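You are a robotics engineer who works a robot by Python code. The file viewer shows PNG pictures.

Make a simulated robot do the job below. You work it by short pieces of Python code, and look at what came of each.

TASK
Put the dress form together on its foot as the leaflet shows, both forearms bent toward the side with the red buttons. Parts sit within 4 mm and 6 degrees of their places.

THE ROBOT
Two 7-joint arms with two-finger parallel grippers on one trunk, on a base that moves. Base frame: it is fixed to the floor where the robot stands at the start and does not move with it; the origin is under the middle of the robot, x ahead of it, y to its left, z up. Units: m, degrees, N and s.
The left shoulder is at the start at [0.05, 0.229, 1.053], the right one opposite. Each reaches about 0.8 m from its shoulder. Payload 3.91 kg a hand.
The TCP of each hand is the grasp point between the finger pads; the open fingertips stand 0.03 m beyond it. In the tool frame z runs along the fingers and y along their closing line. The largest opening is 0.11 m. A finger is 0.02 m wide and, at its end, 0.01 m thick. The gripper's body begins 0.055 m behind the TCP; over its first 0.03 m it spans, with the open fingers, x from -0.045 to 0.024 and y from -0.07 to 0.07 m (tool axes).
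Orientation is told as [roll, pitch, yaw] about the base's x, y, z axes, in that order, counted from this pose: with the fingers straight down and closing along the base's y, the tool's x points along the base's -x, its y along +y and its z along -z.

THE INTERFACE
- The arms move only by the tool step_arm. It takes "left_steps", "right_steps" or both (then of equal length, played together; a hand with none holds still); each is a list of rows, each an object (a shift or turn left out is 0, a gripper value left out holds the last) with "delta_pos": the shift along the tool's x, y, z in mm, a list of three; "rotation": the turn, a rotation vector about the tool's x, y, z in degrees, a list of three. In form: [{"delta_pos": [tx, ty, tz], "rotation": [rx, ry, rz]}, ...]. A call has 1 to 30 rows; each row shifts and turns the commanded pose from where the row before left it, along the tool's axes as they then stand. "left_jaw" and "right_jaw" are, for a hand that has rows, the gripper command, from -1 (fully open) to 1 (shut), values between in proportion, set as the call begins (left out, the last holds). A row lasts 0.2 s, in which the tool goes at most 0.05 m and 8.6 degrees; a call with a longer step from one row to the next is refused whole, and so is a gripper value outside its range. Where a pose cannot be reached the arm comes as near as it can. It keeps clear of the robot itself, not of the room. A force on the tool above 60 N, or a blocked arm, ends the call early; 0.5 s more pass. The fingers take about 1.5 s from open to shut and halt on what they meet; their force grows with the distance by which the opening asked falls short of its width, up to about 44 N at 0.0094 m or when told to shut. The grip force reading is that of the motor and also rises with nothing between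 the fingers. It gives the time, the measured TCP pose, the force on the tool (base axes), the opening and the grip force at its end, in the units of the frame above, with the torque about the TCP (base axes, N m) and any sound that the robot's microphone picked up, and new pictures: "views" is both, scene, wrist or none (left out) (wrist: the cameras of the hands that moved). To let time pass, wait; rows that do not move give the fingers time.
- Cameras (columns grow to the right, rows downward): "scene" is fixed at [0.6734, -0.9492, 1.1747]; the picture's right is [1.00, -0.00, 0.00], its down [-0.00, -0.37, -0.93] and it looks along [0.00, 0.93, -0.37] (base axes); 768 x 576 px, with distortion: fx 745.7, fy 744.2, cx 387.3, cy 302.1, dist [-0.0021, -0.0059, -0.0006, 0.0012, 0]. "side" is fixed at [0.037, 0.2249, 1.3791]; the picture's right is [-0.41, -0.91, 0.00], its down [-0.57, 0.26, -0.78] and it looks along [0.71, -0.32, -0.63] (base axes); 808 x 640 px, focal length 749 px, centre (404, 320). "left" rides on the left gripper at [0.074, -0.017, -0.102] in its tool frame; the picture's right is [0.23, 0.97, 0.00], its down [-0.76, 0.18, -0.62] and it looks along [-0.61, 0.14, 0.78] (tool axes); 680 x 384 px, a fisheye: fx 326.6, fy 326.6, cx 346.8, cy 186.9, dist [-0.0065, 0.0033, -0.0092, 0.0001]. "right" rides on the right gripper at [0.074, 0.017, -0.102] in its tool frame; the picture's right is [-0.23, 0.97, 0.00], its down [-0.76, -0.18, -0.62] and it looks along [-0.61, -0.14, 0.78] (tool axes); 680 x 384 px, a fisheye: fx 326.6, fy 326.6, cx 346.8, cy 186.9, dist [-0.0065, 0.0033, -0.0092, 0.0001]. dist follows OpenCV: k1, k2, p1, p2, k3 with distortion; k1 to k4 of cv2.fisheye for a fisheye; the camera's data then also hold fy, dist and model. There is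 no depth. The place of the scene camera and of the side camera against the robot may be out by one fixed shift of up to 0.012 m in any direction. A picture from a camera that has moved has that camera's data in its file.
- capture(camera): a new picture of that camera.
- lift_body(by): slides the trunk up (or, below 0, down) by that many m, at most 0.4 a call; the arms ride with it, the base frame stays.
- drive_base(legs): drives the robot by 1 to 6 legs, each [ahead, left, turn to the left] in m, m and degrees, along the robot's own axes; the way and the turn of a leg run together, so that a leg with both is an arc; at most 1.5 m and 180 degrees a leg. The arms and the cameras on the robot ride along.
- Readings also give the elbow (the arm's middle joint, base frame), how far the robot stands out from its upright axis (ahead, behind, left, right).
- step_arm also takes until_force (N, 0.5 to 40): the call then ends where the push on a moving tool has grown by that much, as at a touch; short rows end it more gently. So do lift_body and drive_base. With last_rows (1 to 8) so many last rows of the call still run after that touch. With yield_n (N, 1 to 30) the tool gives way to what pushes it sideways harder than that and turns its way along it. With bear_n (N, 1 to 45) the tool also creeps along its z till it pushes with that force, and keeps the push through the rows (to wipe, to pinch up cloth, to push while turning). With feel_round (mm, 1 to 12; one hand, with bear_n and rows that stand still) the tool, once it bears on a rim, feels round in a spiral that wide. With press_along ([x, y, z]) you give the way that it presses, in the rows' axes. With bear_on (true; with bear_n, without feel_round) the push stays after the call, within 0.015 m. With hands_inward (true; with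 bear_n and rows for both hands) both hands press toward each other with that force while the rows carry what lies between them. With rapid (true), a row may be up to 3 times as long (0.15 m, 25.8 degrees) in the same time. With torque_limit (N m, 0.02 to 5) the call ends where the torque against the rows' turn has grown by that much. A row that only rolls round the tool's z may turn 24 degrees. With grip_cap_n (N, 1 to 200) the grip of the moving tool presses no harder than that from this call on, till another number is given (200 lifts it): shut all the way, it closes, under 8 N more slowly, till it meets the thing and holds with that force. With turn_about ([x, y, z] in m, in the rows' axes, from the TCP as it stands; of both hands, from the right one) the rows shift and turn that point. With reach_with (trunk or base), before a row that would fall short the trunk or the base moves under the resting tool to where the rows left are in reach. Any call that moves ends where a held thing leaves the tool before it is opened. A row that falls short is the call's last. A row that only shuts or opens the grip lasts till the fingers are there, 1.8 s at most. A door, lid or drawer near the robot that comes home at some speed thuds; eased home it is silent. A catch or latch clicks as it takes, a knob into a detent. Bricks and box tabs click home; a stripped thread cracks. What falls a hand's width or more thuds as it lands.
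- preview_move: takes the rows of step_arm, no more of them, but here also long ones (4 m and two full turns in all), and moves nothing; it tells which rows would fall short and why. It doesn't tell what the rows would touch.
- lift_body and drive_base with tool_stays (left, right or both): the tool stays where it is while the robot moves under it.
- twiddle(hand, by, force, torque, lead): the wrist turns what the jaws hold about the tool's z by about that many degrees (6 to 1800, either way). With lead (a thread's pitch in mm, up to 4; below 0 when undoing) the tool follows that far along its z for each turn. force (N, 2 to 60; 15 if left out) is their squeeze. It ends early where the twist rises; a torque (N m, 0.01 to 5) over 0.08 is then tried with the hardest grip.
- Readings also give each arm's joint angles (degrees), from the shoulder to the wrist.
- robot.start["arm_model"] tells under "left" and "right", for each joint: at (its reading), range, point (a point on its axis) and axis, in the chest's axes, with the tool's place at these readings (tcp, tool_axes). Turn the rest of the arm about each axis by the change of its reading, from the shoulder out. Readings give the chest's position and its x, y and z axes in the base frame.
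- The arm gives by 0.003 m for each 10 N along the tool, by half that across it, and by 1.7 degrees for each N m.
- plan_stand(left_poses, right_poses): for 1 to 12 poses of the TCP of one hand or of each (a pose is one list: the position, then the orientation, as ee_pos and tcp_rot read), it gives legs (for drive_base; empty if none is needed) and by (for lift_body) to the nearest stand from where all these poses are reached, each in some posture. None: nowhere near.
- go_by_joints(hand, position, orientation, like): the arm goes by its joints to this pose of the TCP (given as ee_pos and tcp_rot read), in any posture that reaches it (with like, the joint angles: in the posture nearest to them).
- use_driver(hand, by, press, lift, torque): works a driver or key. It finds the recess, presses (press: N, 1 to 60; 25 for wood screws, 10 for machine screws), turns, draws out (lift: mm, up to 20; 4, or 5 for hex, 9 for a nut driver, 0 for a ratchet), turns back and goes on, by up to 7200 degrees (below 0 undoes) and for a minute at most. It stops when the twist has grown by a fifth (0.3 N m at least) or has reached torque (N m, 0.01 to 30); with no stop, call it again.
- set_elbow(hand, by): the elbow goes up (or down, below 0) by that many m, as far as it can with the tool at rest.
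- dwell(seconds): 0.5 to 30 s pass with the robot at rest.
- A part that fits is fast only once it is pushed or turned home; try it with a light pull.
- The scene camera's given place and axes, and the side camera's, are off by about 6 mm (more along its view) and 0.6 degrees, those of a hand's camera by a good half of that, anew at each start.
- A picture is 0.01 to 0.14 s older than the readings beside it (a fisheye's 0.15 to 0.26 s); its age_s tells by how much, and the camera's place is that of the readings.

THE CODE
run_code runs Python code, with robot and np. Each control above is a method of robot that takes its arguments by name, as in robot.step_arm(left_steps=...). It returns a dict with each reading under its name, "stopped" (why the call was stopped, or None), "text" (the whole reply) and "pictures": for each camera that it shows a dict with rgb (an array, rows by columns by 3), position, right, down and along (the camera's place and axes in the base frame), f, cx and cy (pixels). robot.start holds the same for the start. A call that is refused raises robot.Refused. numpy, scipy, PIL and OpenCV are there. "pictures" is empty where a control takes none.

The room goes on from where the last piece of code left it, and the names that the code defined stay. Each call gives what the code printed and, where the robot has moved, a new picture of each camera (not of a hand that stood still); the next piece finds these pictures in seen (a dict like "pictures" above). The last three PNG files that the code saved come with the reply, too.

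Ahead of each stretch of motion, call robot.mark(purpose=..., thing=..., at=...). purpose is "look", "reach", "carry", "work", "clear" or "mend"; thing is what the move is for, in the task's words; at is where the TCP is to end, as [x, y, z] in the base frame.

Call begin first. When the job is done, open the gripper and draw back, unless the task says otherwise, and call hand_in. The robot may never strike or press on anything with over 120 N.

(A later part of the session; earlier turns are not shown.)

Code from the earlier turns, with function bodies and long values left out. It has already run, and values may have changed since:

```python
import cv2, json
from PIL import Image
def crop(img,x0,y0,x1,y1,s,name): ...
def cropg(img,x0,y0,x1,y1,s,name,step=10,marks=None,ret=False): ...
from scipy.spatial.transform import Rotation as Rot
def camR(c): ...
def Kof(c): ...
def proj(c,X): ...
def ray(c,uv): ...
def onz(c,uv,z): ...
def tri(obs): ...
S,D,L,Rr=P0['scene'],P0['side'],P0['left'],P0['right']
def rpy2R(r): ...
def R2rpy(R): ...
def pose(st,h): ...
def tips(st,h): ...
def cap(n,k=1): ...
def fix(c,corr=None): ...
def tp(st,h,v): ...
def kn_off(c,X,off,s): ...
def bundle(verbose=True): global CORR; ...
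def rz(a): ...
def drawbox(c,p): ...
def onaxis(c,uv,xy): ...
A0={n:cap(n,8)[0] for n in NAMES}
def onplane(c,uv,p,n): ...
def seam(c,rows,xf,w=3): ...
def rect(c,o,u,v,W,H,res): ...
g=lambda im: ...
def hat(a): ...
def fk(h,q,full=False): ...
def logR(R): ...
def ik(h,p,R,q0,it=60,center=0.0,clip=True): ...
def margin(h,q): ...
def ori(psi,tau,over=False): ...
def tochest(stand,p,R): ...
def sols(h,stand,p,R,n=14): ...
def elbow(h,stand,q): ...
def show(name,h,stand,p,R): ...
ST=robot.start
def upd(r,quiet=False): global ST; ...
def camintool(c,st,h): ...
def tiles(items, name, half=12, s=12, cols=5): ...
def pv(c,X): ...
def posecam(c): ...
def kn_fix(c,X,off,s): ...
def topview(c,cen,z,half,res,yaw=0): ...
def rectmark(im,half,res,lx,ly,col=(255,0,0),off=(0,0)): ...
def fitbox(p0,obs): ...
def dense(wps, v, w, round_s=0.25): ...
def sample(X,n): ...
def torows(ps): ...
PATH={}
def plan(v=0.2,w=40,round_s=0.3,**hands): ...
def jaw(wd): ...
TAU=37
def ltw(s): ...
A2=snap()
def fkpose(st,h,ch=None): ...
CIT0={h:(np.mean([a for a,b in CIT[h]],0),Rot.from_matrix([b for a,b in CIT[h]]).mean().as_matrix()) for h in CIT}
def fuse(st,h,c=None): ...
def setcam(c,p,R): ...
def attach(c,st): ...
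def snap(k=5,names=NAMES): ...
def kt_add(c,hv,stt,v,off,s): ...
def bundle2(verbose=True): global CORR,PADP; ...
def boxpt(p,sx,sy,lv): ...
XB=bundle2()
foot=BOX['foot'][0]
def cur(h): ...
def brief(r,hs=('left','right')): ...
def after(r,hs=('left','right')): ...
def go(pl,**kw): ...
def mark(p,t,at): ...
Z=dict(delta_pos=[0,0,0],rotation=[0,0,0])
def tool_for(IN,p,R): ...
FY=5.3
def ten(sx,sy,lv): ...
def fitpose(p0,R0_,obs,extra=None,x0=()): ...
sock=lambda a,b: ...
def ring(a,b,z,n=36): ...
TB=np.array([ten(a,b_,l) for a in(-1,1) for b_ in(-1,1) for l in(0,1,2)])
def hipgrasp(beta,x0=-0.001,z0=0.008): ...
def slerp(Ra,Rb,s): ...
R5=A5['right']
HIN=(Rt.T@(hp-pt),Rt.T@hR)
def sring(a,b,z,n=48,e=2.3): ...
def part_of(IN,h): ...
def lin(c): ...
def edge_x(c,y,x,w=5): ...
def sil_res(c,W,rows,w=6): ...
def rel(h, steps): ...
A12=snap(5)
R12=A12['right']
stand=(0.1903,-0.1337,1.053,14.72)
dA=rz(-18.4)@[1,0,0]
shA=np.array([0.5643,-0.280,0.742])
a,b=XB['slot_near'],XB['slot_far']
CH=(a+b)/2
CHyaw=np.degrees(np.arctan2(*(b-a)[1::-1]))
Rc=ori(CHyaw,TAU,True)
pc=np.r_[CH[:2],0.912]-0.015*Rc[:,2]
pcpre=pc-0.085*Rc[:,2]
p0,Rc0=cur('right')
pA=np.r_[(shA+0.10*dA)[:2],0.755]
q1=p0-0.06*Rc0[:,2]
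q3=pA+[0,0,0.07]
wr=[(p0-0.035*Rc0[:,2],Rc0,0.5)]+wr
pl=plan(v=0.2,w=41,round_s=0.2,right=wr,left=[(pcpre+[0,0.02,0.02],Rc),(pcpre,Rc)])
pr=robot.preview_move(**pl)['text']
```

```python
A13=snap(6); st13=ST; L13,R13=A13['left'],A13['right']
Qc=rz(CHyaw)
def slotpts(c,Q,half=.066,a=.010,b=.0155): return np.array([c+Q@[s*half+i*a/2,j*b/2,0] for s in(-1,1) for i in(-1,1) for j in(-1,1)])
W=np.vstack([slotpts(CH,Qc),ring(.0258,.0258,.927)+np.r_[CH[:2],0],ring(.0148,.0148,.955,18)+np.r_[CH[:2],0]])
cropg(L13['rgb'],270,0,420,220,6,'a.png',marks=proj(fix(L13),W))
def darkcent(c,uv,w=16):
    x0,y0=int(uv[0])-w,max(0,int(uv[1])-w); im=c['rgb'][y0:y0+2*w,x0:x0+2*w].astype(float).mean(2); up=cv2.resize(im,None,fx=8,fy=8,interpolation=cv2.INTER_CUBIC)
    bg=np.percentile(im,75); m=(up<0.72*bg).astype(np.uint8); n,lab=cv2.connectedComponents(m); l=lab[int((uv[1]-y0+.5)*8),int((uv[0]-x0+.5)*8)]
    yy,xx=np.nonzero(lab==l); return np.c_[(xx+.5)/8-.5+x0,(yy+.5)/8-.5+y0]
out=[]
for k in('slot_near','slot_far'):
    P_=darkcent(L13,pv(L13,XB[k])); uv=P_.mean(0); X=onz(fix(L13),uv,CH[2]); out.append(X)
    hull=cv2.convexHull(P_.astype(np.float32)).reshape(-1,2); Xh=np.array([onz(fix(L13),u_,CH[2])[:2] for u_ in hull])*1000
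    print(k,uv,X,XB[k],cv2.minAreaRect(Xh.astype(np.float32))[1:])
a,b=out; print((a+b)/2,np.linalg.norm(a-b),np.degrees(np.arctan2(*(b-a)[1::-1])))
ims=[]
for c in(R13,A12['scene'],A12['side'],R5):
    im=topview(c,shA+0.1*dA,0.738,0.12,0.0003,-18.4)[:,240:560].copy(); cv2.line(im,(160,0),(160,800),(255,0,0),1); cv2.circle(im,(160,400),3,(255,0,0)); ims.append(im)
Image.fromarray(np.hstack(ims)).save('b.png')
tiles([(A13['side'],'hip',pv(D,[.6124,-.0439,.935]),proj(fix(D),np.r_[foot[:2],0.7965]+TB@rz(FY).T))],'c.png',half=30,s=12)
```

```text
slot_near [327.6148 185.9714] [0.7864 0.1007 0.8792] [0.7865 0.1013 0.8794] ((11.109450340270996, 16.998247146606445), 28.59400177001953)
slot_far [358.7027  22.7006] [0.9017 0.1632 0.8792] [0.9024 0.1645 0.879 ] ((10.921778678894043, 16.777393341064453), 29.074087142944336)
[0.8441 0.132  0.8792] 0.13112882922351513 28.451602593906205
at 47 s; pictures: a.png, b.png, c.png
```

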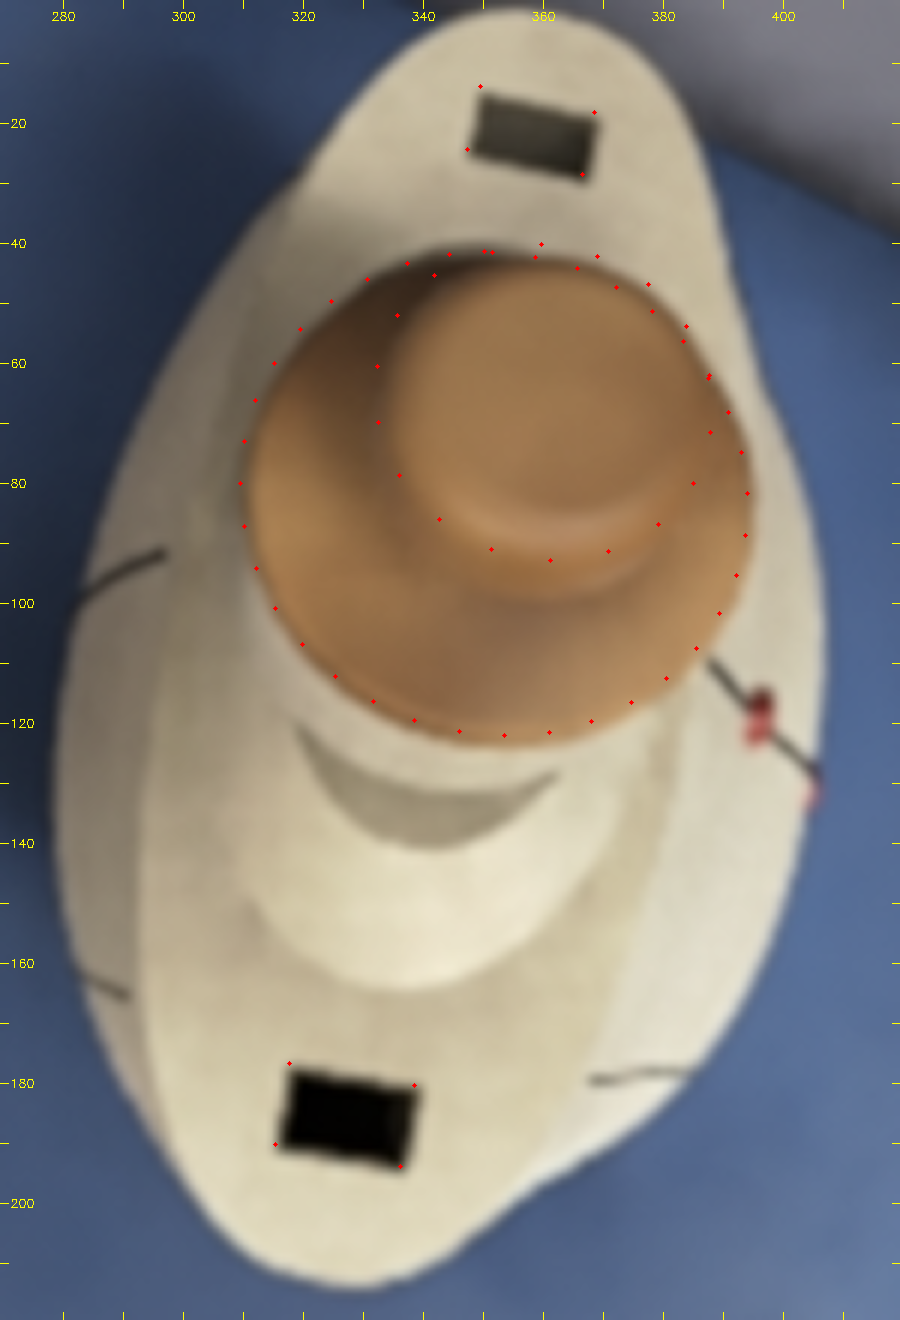

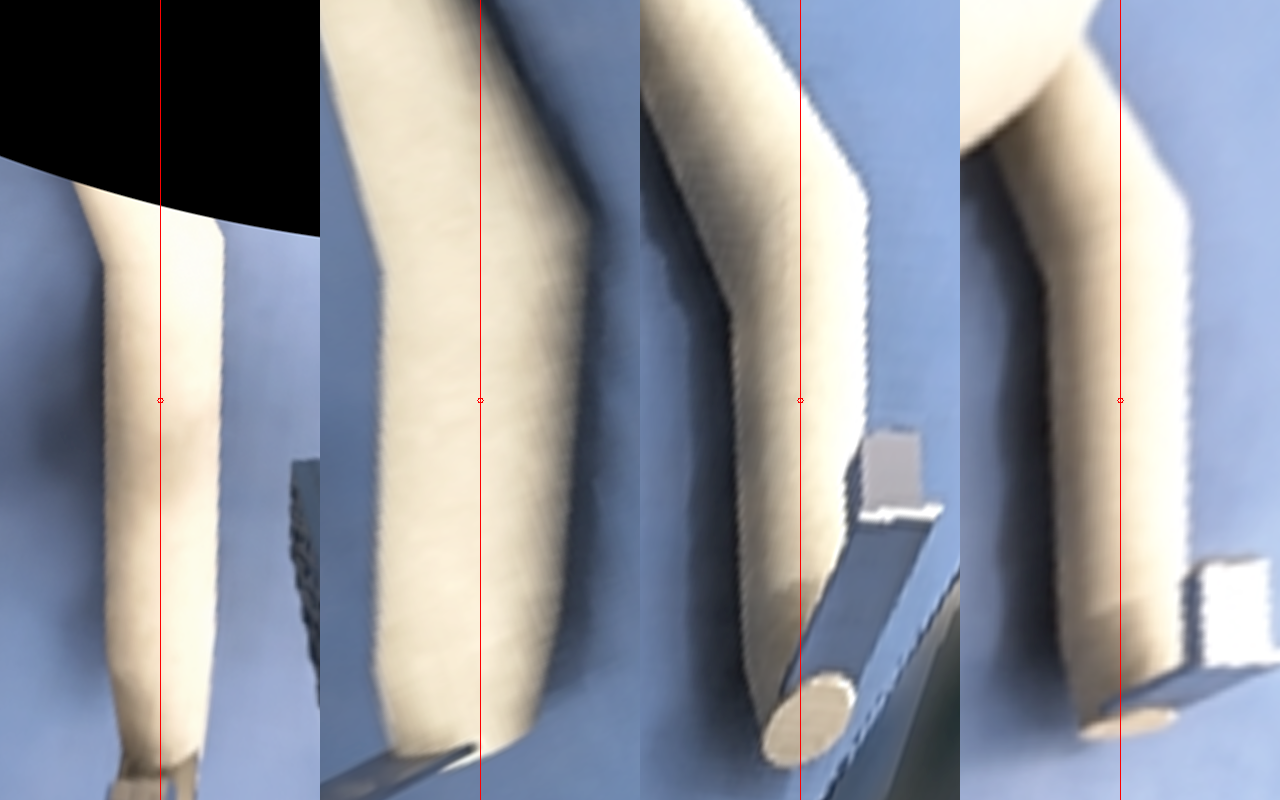

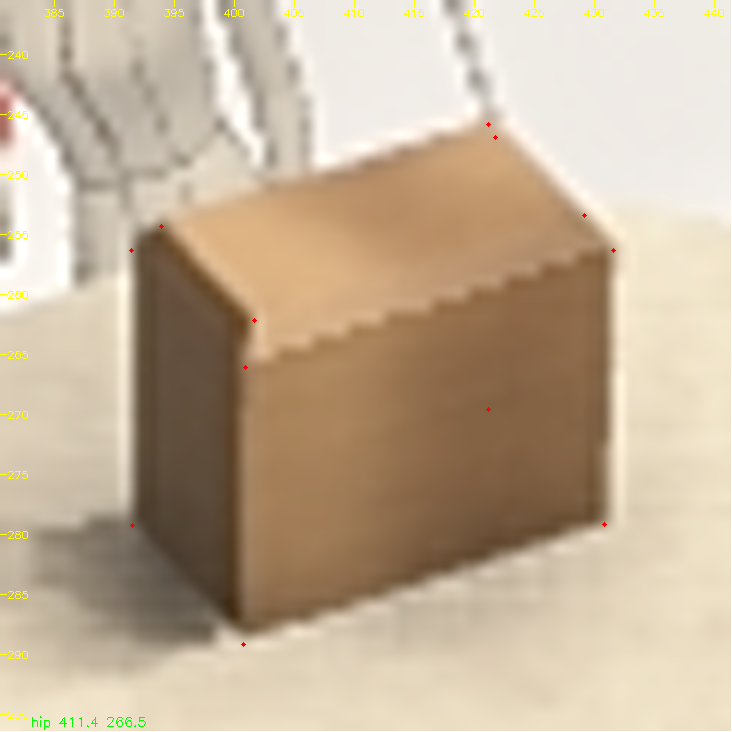

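```python
pA=np.r_[(shA+0.10*dA)[:2],0.7555]; RA=ori(-198.6,0)
mark('mend','loose arm pushed aside by the fallen hips',pA)
r=go(plan(v=0.09,round_s=0.25,right=[(pA,RA)]),right_jaw=jaw(0.052))
r=go(dict(right_steps=[Z]),right_jaw=1)
psiA=50; shA2=np.array([0.548,-0.485,0.742]); pA2=np.r_[(shA2+0.10*rz(psiA)@[1,0,0])[:2],cur('right')[0][2]+0.0005]; RA2=rz(psiA+18.6)@cur('right')[1]
p0,Rc0=cur('right')
pl=plan(v=0.12,w=38,round_s=0.25,right=[(p0+[0,0,0.02],Rc0,0.6),(pA2+[0,0,0.02],RA2),(pA2,RA2,0.3)])
pr=robot.preview_move(**pl)['text']; print(pr)
if 'every row' in pr and 0.028<r['right_width']<0.038:
    mark('mend','loose arm pushed aside by the fallen hips',pA2)
    r=go(pl)
```

```text
right 7 rows, max 16.1 0.1
t 48.4 stopped None chest [0.1903, -0.1343, 1.0544]
  right [ 0.66   -0.3109  0.7574] [  0.2   0.1 161.1] F [-0.5, -0.1, 0.1] T [-0.01, 0.0, 0.01] w 0.0516 0.1 q [100.0, 59.5, -123.0, 110.8, -94.1, 65.6, 84.4]
t 49.1 stopped None chest [0.1902, -0.1344, 1.0544]
  right [ 0.6601 -0.3113  0.7571] [  0.3   0.  161. ] F [-0.6, -0.2, -1.0] T [-0.02, 0.02, 0.0] w 0.0359 44.0 q [99.9, 59.5, -123.0, 110.7, -94.1, 65.7, 84.4]
  > left_mean force: [-0.01, 0.0, 0.04]
  > right_mean force: [-0.17, -0.11, 0.14]
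right 16 rows, max 11.8 7.5
every row is in reach
t 52.6 stopped None chest [0.1901, -0.1344, 1.0545]
  right [ 0.6119 -0.408   0.7573] [   0.3    0.1 -130.1] F [0.7, -0.1, 3.3] T [-0.01, 0.11, 0.02] w 0.0359 44.1 q [100.9, 82.5, -123.6, 120.5, -101.1, 69.7, 4.5]
at 53 s; pictures: scene, right, side
```

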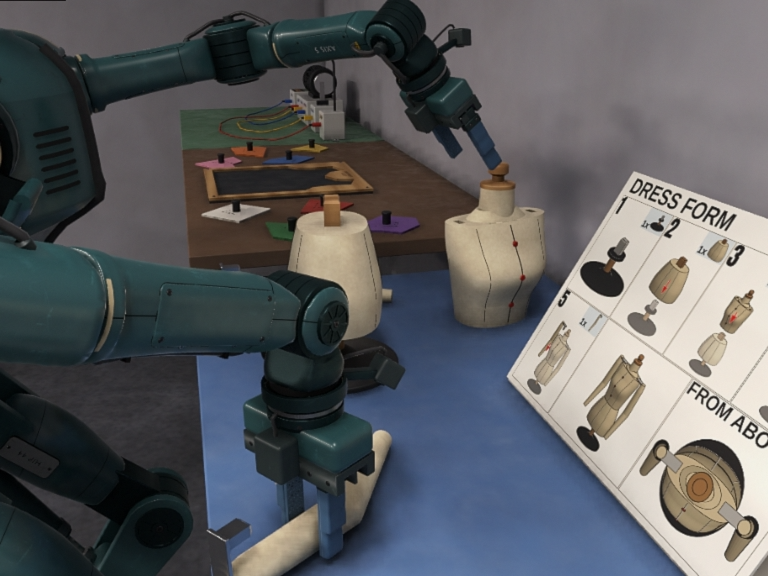

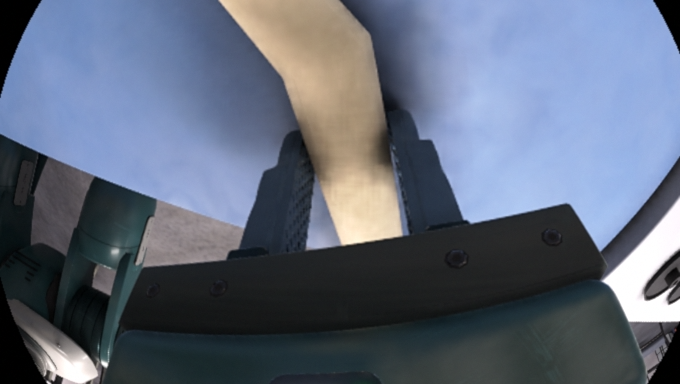

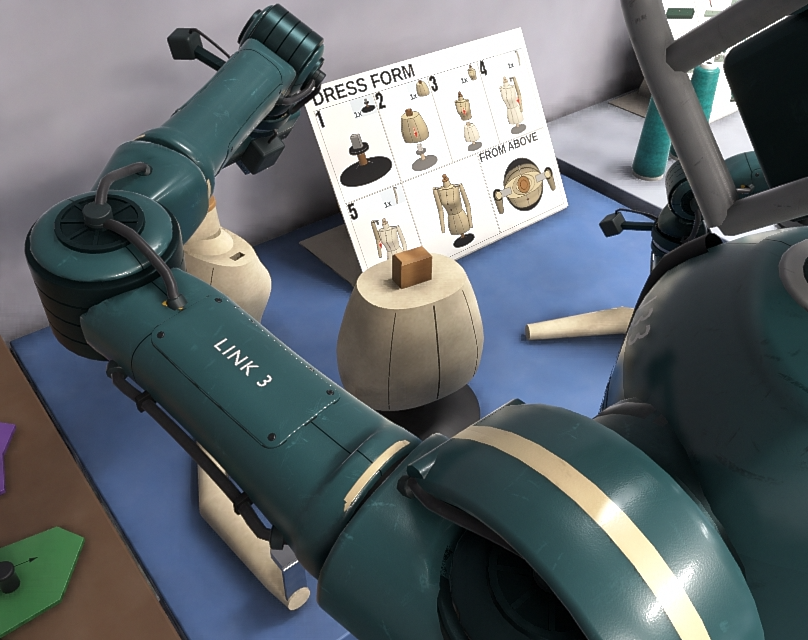

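```python
mark('clear','loose arm',cur('right')[0])
r=go(dict(right_steps=[Z]),right_jaw=jaw(0.066))
A14=snap(4); st14=ST; ZT=0.721
def handpts(h,w):
    P_=[[x,s*(w/2+t),z] for x in(-.01,.01) for s in(-1,1) for t in(0,.012) for z in(.03,0,-.03)]
    P_+=[[x,y,z] for x in(-.026,.026) for y in(-.072,-.035,0,.035,.072) for z in(-.05,-.075,-.1)]+[[-.045,y,z] for y in(-.025,.025) for z in(-.055,-.1)]
    c=np.array([.074,.017 if h=='right' else -.017,-.102]); al=CIT0[h][1][2]
    P_+=[list(c+CIT0[h][1].T@[a,b_,d]) for a in(-.018,.018) for b_ in(-.018,.018) for d in(0.003,-.03)]
    P_+=[[.048*np.cos(t),.048*np.sin(t),z] for t in np.arange(8)*np.pi/4 for z in(-.12,-.16,-.19,-.23)]
    return np.array(P_)
nT=np.array([0.968,0.2504]); 
def tabledist(W):
    u=0.401-W[:,:2]@nT; v=np.maximum(W[:,2]-ZT,0.69-W[:,2]); return np.where((u>0)&(v>0),np.hypot(u,v),np.maximum(u,v))
ARMC=np.array([[0,0,0,.013],[.025,0,0,.017],[.06,0,0,.018],[.1,0,0,.018],[.146,0,0,.018],[.19,0,.021,.016],[.23,0,.04,.013],[.268,0,.058,.011],[0,.025,0,.011],[0,.048,0,.011],[.022,.045,0,.009]]) # d,m,f,r
def armballs(sh,psi,sgn):
    d=rz(psi)@[1,0,0]; f=sgn*rz(psi)@[0,1,0]; return np.array(sh)+ARMC[:,:3]@np.array([d,[0,0,1],f])
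def balldist(W,C,r): return (np.linalg.norm(W[:,None]-C[None],axis=2)-r).min()
def getstand(): return tuple(ST['chest position'])+(np.degrees(np.arctan2(ST['chest axes'][0][1],ST['chest axes'][0][0])),)
def fkw(h,q,stand): p,R=fk(h,q); Q=rz(stand[3]); return Q@p+np.array(stand[:3]),Q@R
stand=getstand(); q0=np.array(ST['right_joint angles']); p0,Rc0=cur('right')
RAp=ori(psiA,82); pAp=shA2+rz(psiA)@[.022,0,-.001]; pApre=pAp-0.07*RAp[:,2]+[0,0,.005]
qa,_=ik('right',*tochest(stand,p0+[0,0,.085],Rc0),q0)
show('pre','right',stand,pApre,RAp)
qb,e=ik('right',*tochest(stand,pApre+[0,0,0.05],RAp),[25,96,-100,101,53,66,5]); print(qa,qb,e)
CB=armballs(shA2,psiA,1)
for s in np.linspace(0,1,9):
    q=qa+(qb-qa)*s; p,R=fkw('right',q,stand); W=p+handpts('right',.066)@R.T
    print(round(s,2),p,R[:,2],R[:,0],round(tabledist(W).min(),3),round(balldist(W,CB,ARMC[:,3]),3))
for c,rows in((A0['scene'],range(191,207,3)),(A2['side'],range(216,228,3))):
    print(sil_res(c,np.vstack([ring(.025,.025,z,90) for z in(.885,.925)])+np.r_[CH[:2],0],rows,3).round(1).T)
cropg(A2['side']['rgb'],140,165,280,375,5,'a.png',marks=proj(fix(D),np.vstack([ring(.025,.025,z,24) for z in(.885,.905,.925)])+np.r_[CH[:2],0]))
```

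```text
t 53.4 stopped None chest [0.1902, -0.1344, 1.0544]
  right [ 0.6117 -0.4078  0.7561] [   0.4    0.1 -130.1] F [0.0, -0.2, 0.6] T [0.02, -0.01, -0.01] w 0.0664 0.1 q [100.8, 82.4, -123.6, 120.5, -101.2, 69.5, 4.6]
  > left_mean force: [-0.25, -0.08, -0.24]
  > right_mean force: [-0.09, -0.12, 0.7]
pre right (0.1902, -0.1344, 1.0544, np.float64(14.726939218613541))
     [ -2.  99. -86.  97.  55.  81.   3.] m 34 elb [ 0.38 -0.64  1.08]
     [-37.  16.  57.  97. 120. -85. -92.] m 29 elb [ 0.16 -0.48  0.81]
     [-38.  16.  56.  97. -59.  84.  87.] m 28 elb [ 0.16 -0.49  0.82]
     [ 121.  147. -139.   97.  150.  -66. -112.] m 0 elb [ 0.14 -0.57  0.91]
[ 111.0311   86.3246 -116.5223  124.1782  -92.4489   84.6077    2.5102] [  22.4275  108.492  -103.0673  104.8088   48.6968   76.0049    8.5251] 4.2440871951150314e-08
0.0 [ 0.6117 -0.4078  0.8411] [ 0.0066 -0.0035 -1.    ] [0.6442 0.7648 0.0015] 0.09 0.059
0.12 [ 0.5415 -0.3956  0.8073] [-0.3507  0.1909 -0.9168] [ 0.7285  0.6708 -0.139 ] 0.041 0.02
0.25 [ 0.4847 -0.3816  0.8021] [-0.5849  0.4127 -0.6983] [ 0.7689  0.5562 -0.3153] 0.041 0.014
0.38 [ 0.4512 -0.3703  0.8138] [-0.6476  0.6363 -0.4192] [ 0.7482  0.4266 -0.5081] 0.057 0.017
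0.5 [ 0.4433 -0.3671  0.8294] [-0.5349  0.8294 -0.161 ] [ 0.6601  0.2913 -0.6924] 0.027 0.001
0.62 [ 0.4558 -0.3777  0.8384] [-0.2839  0.9588  0.0111] [ 0.5116  0.1613 -0.844 ] 0.02 0.004
0.75 [ 0.4793 -0.4062  0.8356] [0.0411 0.9971 0.0638] [ 0.3208  0.0473 -0.946 ] 0.043 0.028
0.88 [ 0.5028 -0.4545  0.8225] [0.3682 0.9297 0.0014] [ 0.1123 -0.0429 -0.9927] 0.074 0.02
1.0 [ 0.5176 -0.5212  0.8057] [ 0.6365  0.7586 -0.1392] [-0.0895 -0.1066 -0.9903] 0.071 0.027
[[191.  194.  197.  200.  203.  206. ]
 [  0.4   0.4   0.3  -0.3  -0.4  -1.3]
 [ -0.3  -0.2   0.1   0.3   0.4   1.9]]
[[216.  219.  222.  225. ]
 [  0.2  -0.1  -0.5  -1.4]
 [  0.6   1.    1.    1.2]]
at 53 s; pictures: scene, right, side, a.png
```

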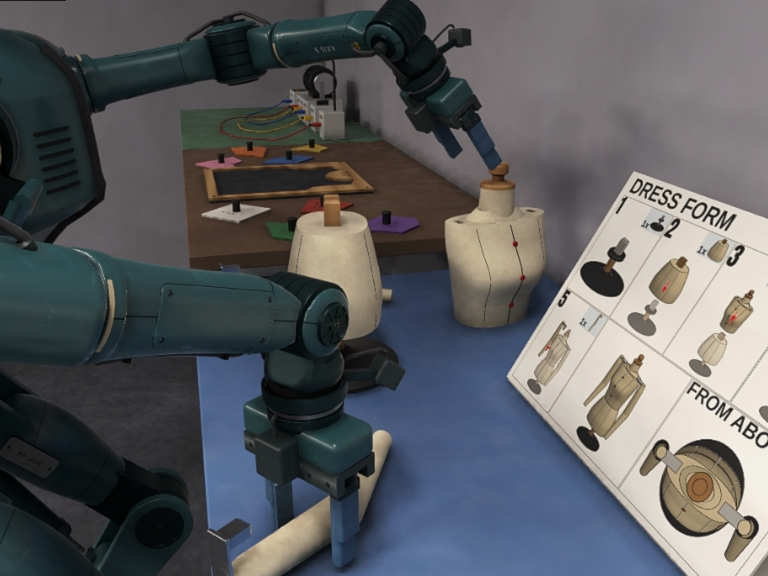

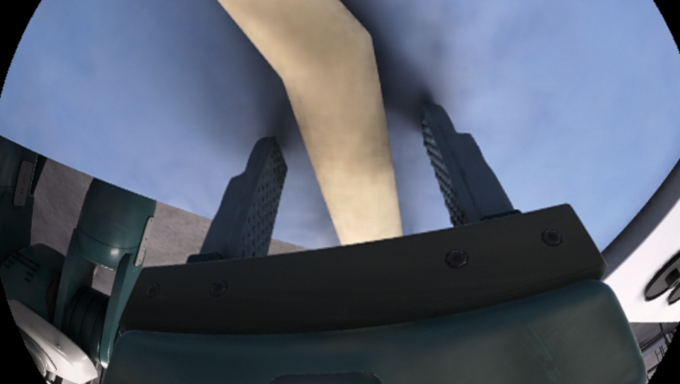

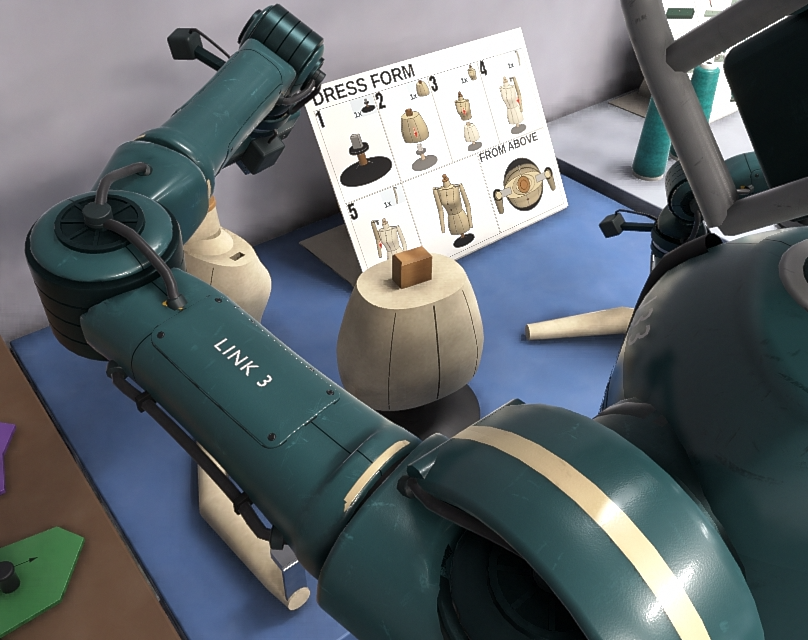

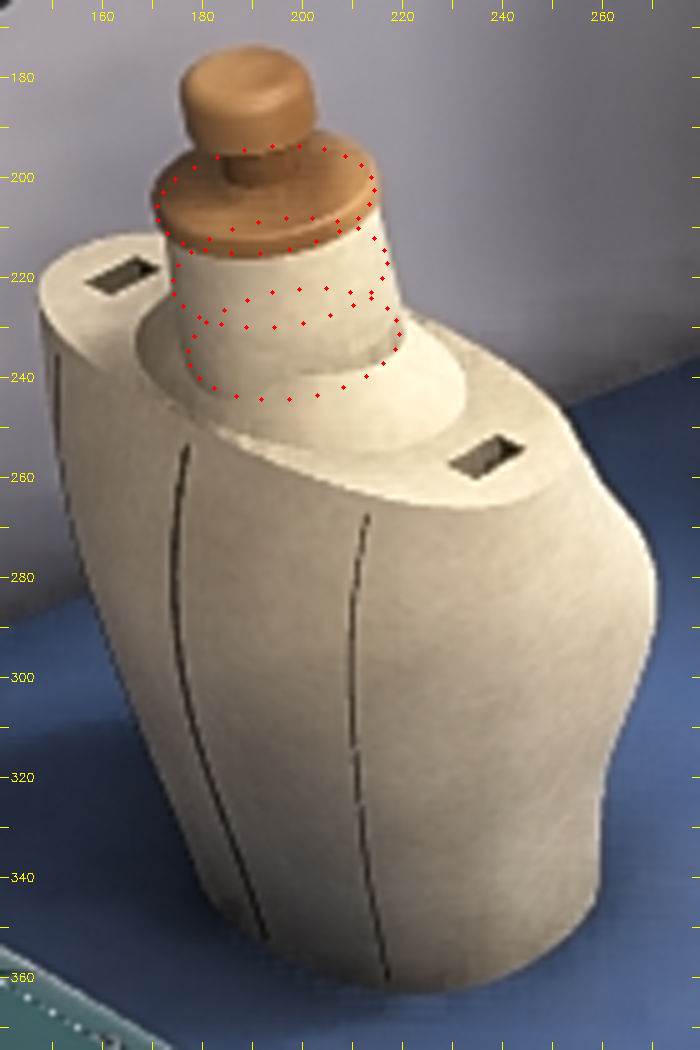

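```python
CH=np.array([0.8442,0.1323,0.8792]); CHyaw=28.5
Rc=ori(CHyaw,TAU,True); pc=np.r_[CH[:2],0.912]-0.015*Rc[:,2]
Rs=lambda s:fkw('right',qa+(qb-qa)*s,stand)[1]
wr=[(p0+[0,0,.075],Rc0,0.7),(np.array([.54,-.40,.86]),Rs(.25)),(np.array([.485,-.41,.875]),Rs(.5)),(np.array([.485,-.46,.86]),Rs(.75)),(pApre+[0,0,.04],RAp),(pApre,RAp,0.5)]
pl=plan(v=0.2,w=41.5,round_s=0.2,right=wr,left=[(pc,Rc)])
cl=[(tabledist(p+handpts('right',.066)@R.T).min(),balldist(p+handpts('right',.066)@R.T,CB,ARMC[:,3])) for p,R in PATH['right']]; print(np.array(cl).T.round(3))
pr=robot.preview_move(**pl)['text']; print(pr)
if 'every row' in pr and np.min(cl[3:])>0.012:
    mark('reach','chest of the dress form',pc)
    r=go(pl,left_jaw=jaw(0.072))
```

```text
right 30 rows, max 27.4 8.2
left 30 rows, max 5.5 0.0
[[0.005 0.009 0.032 0.059 0.078 0.079 0.079 0.079 0.081 0.083 0.086 0.088 0.092 0.099 0.098 0.084 0.071 0.058 0.047 0.044 0.04  0.047 0.061 0.072 0.082 0.083
  0.072 0.059 0.04  0.024 0.021]
 [0.019 0.018 0.018 0.034 0.047 0.044 0.04  0.031 0.03  0.039 0.049 0.045 0.032 0.023 0.023 0.028 0.013 0.    0.012 0.016 0.033 0.049 0.051 0.044 0.029 0.011
  0.011 0.025 0.027 0.025 0.025]]
every row is in reach
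at 53 s; pictures: scene, side
```

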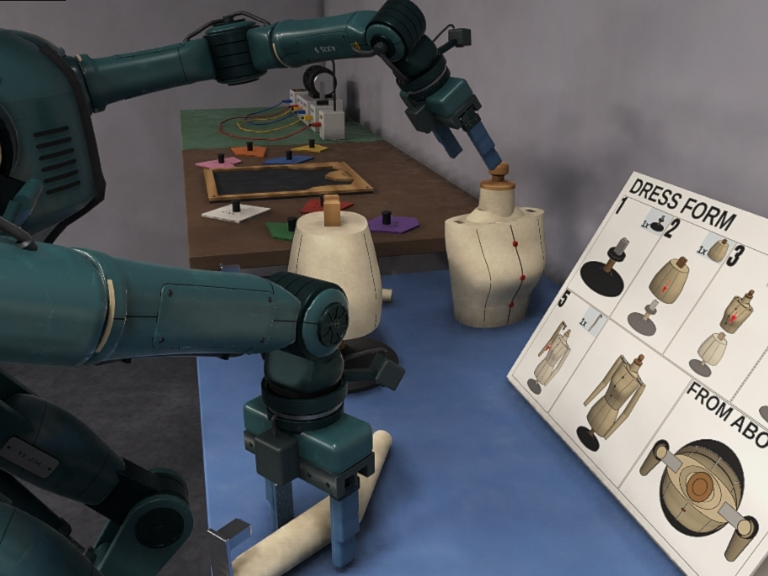

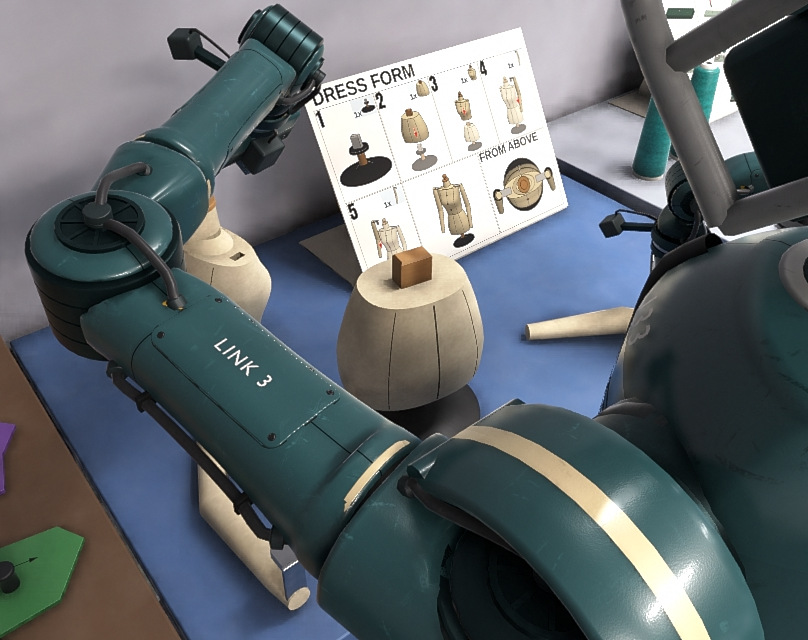

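```python
pApre=pAp-0.078*RAp[:,2]+[0,0,.005]
wr=[(p0+[0,0,.075],Rc0,0.7),(np.array([.54,-.405,.885]),Rs(.25)),(np.array([.48,-.42,.915]),Rs(.5)),(np.array([.47,-.48,.885]),Rs(.75)),(pApre+[-.005,-.006,.04],RAp),(pApre,RAp,0.5)]
pl=plan(v=0.2,w=41.5,round_s=0.2,right=wr,left=[(pc,Rc)])
cl=[(tabledist(p+handpts('right',.066)@R.T).min(),balldist(p+handpts('right',.066)@R.T,CB,ARMC[:,3])) for p,R in PATH['right']]; print(np.array(cl).T.round(3))
pr=robot.preview_move(**pl)['text']; print(pr)
if 'every row' in pr and np.min(cl[3:])>0.018:
    mark('reach','chest of the dress form',pc)
    r=go(pl,left_jaw=jaw(0.072))
```

```text
right 30 rows, max 27.5 8.2
left 30 rows, max 5.5 0.0
[[0.005 0.009 0.032 0.059 0.08  0.084 0.088 0.093 0.098 0.104 0.111 0.116 0.123 0.132 0.133 0.121 0.109 0.095 0.082 0.079 0.073 0.079 0.089 0.097 0.102 0.096
  0.08  0.06  0.041 0.025 0.022]
 [0.019 0.018 0.018 0.034 0.048 0.049 0.042 0.036 0.039 0.05  0.06  0.069 0.06  0.054 0.056 0.06  0.044 0.036 0.04  0.042 0.055 0.074 0.085 0.064 0.042 0.026
  0.024 0.034 0.033 0.03  0.03 ]]
every row is in reach
t 59.7 stopped None chest [0.1916, -0.1337, 1.053]
  right [ 0.5135 -0.5289  0.758 ] [  0.9 -82.2  49.3] F [-0.4, -0.5, -0.1] T [0.01, 0.01, -0.01] w 0.0664 0.1 q [99.4, 126.8, -146.5, 96.3, 5.5, 61.8, 39.9]
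  left [0.8361 0.1295 0.9246] [  -0.2   37.  -151.7] F [0.2, 0.5, 0.1] T [0.02, 0.02, 0.03] w 0.0722 0.0 q [93.2, 10.6, -91.3, 56.8, -120.0, 73.5, 64.4]
at 60 s; pictures: scene, right, left, side
```

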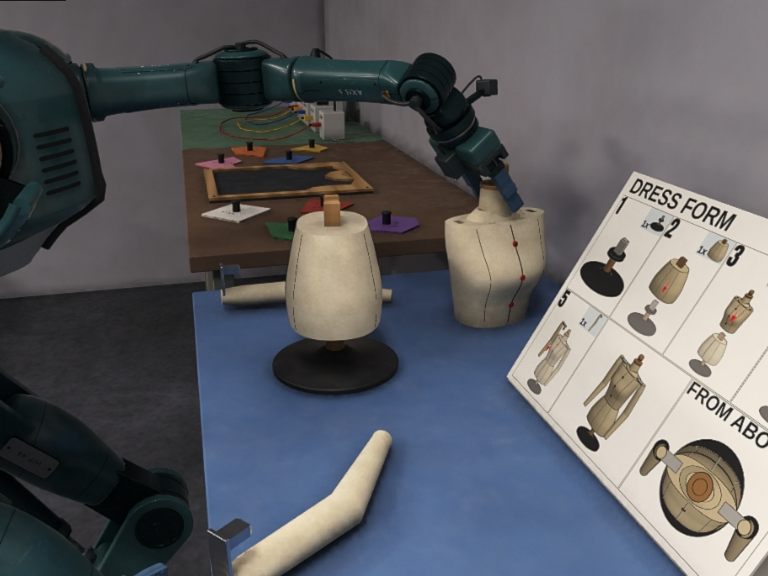

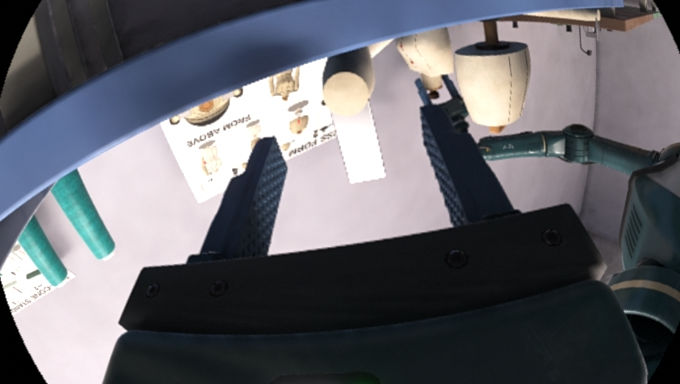

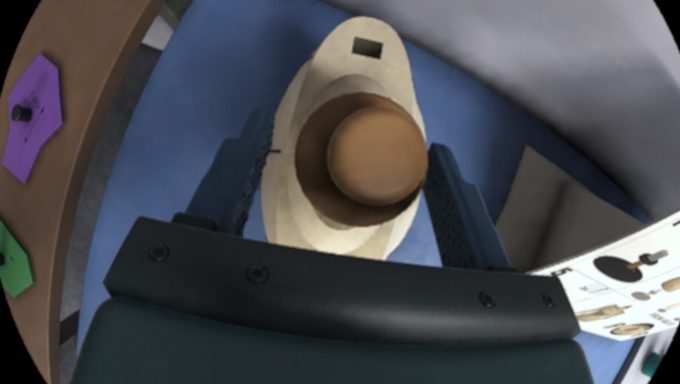

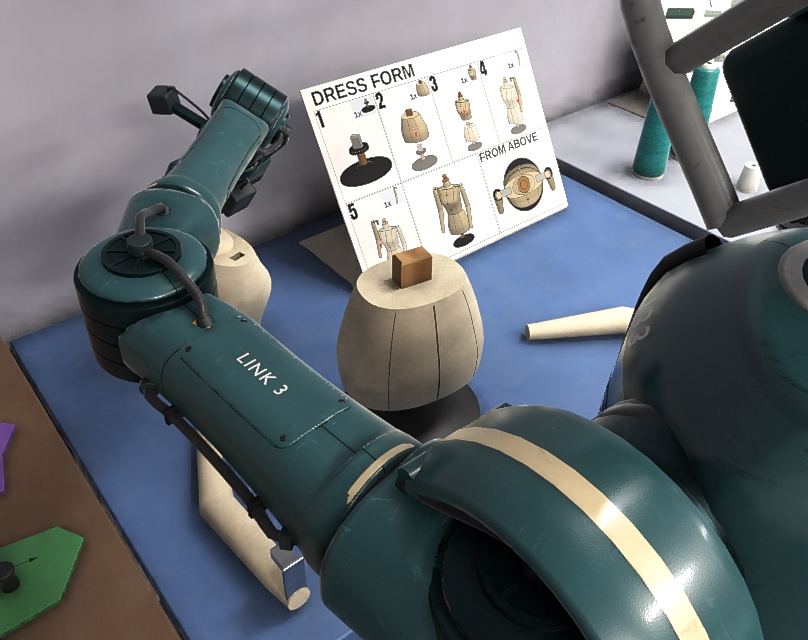

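```python
A15=snap(4); st15=ST
r=go(dict(left_steps=[Z]),left_jaw=1)
A16=snap(4); st16=ST
for A in(A15,A16):
    c=A['left']; uv=darkcent(c,pv(c,XB['slot_far']),24).mean(0); print(uv,onz(fix(c),uv,CH[2]))
    c=A['side']; uv=darkcent(c,pv(c,XB['slot_near']),11).mean(0); print(uv,onz(fix(c),uv,CH[2]))
def reds(c,box):
    im=c['rgb'][box[1]:box[3],box[0]:box[2]].astype(float); up=cv2.resize(im,None,fx=4,fy=4,interpolation=cv2.INTER_CUBIC)
    m=((up[...,0]>2.0*up[...,1])&(up[...,0]>45)&(np.abs(up[...,1]-up[...,2])<14)).astype(np.uint8); n,lab,st,ce=cv2.connectedComponentsWithStats(m)
    return np.array([(ce[i]+.5)/4-.5+box[:2] for i in range(1,n) if st[i,4]>40])
print(reds(A15['scene'],(480,230,550,320)),reds(A16['scene'],(480,230,550,320)))
```

```text
t 61.0 stopped None chest [0.1917, -0.1338, 1.053]
  left [0.8363 0.1294 0.9252] [   0.1   36.8 -151.2] F [0.6, 0.4, 1.0] T [0.01, 0.01, -0.04] w 0.0514 43.3 q [93.2, 10.4, -91.2, 56.5, -119.8, 73.6, 64.7]
  > left_mean force: [0.5, -0.36, 0.55]
  > right_mean force: [-0.15, -0.16, -0.13]
[367.0584  47.7616] [0.9028 0.1633 0.8792]
[236.9166 255.911 ] [0.7865 0.1011 0.8792]
[364.3225  47.1517] [0.9022 0.1647 0.8792]
[236.5407 256.198 ] [0.7861 0.1017 0.8792]
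[[514.882  243.4563]
 [522.2876 277.2598]
 [510.9647 304.4602]] [[514.2896 242.9929]
 [521.9644 276.8516]
 [510.7791 304.1282]]
at 61 s; pictures: scene, left, side
```

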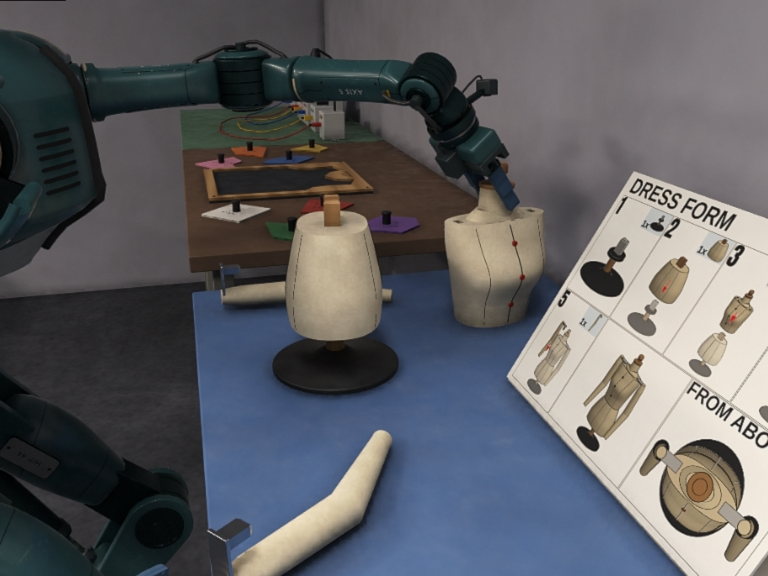

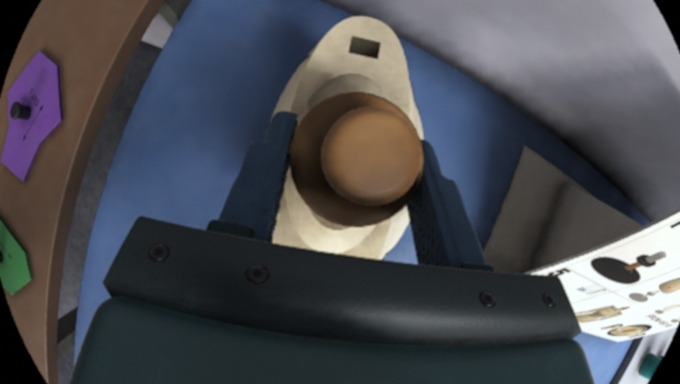

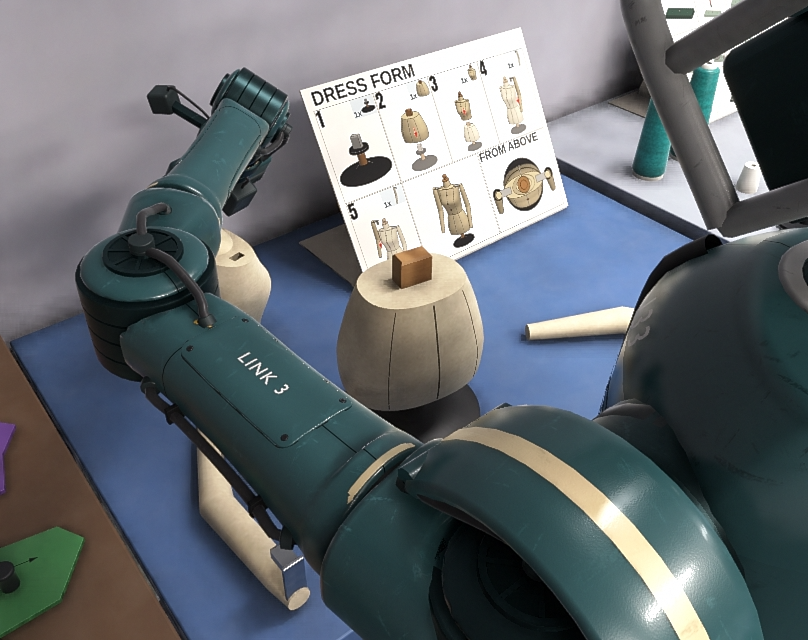

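```python
pt,Rt=cur('left'); cp=np.array([0.8441,0.1332,ZT]); CIN=(Rt.T@(cp-pt),Rt.T@rz(28.5)); print(CIN)
CHH=0.8792-ZT
yT=FY-90; F2=foot[:2]
def cw(s,z,sy): return tool_for(CIN,np.r_[cp[:2]+(F2-cp[:2])*s,z],rz(28.5+(yT-28.5)*sy))
pl=plan(v=0.14,w=36,round_s=0.3,left=[cw(0.02,ZT+0.06,0.02)+(0.7,),cw(0.4,0.97,0.55),cw(1,0.988,1),cw(1,0.959,1)+(0.3,)])
pl['left_steps']+=[Z]
pr=robot.preview_move(**pl)['text']; print(pr,cw(1,0.959,1)[0])
if 'every row' in pr:
    mark('carry','chest of the dress form',cw(1,0.919,1)[0])
    r=go(pl)
    p,R=part_of(CIN,'left'); print(p,Rot.from_matrix(R).as_euler('xyz',degrees=True))
```

```text
(array([-0.1154,  0.    ,  0.1687]), array([[ 0.8004,  0.0046,  0.5994],
       [ 0.0042, -1.    ,  0.002 ],
       [ 0.5994,  0.0009, -0.8004]]))
left 25 rows, max 25.8 7.2
every row is in reach [ 0.612  -0.0352  1.1632]
t 66.3 stopped None chest [0.1919, -0.1337, 1.053]
  left [ 0.6117 -0.037   1.1593] [-0.1 36.7 95.7] F [-0.4, 0.5, -3.4] T [0.03, -0.01, 0.02] w 0.0514 43.4 q [102.2, 18.2, -57.1, 80.1, -65.0, 94.9, -24.4]
[ 0.6129 -0.0451  0.9551] [  0.2182   0.1263 -84.4693]
at 66 s; pictures: scene, left, side
```

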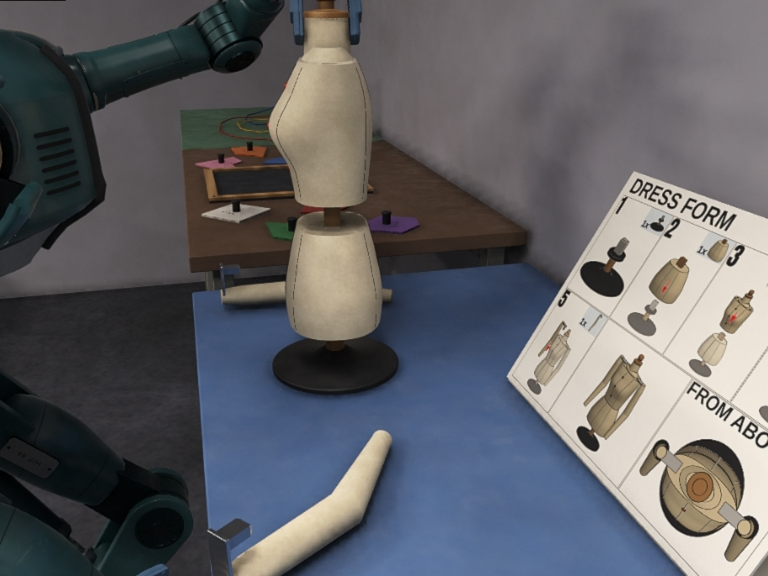

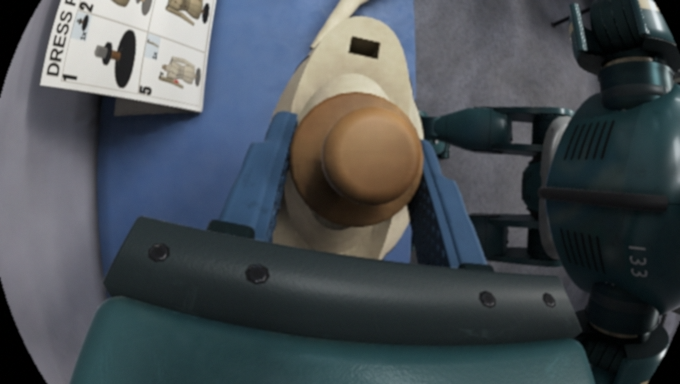

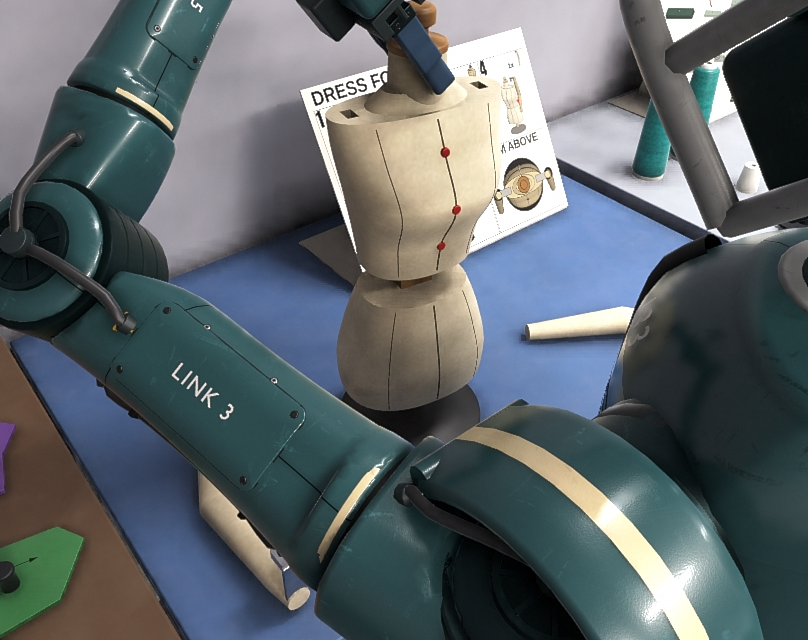

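```python
A17=snap(6); st17=ST
p,R=part_of(CIN,'left')
WR=sring(.0447,.0605,0,48,2.3)@rz(FY).T
Wc=np.vstack([WR+np.r_[F2,p[2]],WR+np.r_[F2,0.9188]])
tt=np.r_[F2,0.7965]+TB@rz(FY).T
SL=slotpts(np.r_[F2,p[2]+CHH],rz(yT),.0657)
a=cropg(A17['scene']['rgb'],280,165,385,250,7,'',ret=True,marks=proj(fix(S),Wc)); b_=cropg(A17['side']['rgb'],345,235,480,320,7,'',ret=True,marks=proj(fix(D),Wc))
Image.fromarray(np.hstack([a,b_])).save('a.png')
c=A17['right']; sk=np.r_[F2,p[2]]+np.array([[i*.0105,j*.0185,0] for i in(-1,1) for j in(-1,1)])@rz(FY).T
cropg(c['rgb'],455,100,545,160,14,'b.png',marks=proj(fix(c),np.vstack([Wc,sk])))
out=[]
for s in(-1,1):
    X=p+R@[s*.0657,0,CHH]; uv=darkcent(A17['side'],pv(D,X),14).mean(0); out.append(onz(fix(D),uv,X[2])); print(uv,out[-1],X)
a,b=out; print((a+b)/2,np.linalg.norm(a-b),np.degrees(np.arctan2(*(b-a)[1::-1])))
print(darkcent(A17['left'],(364,47),24).mean(0))
cropg(A17['side']['rgb'],310,50,520,140,6,'c.png',marks=proj(fix(D),SL))
```

```text
[348.9046 113.5162] [0.6069 0.0192 1.1134] [0.606  0.0198 1.1134]
[478.5323  84.6495] [ 0.6199 -0.1122  1.1131] [ 0.6186 -0.1109  1.1131]
[ 0.6134 -0.0465  1.1133] 0.13202698728293846 -84.36546676296028
[364.1091  47.2885]
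at 66 s; pictures: a.png, b.png, c.png
```

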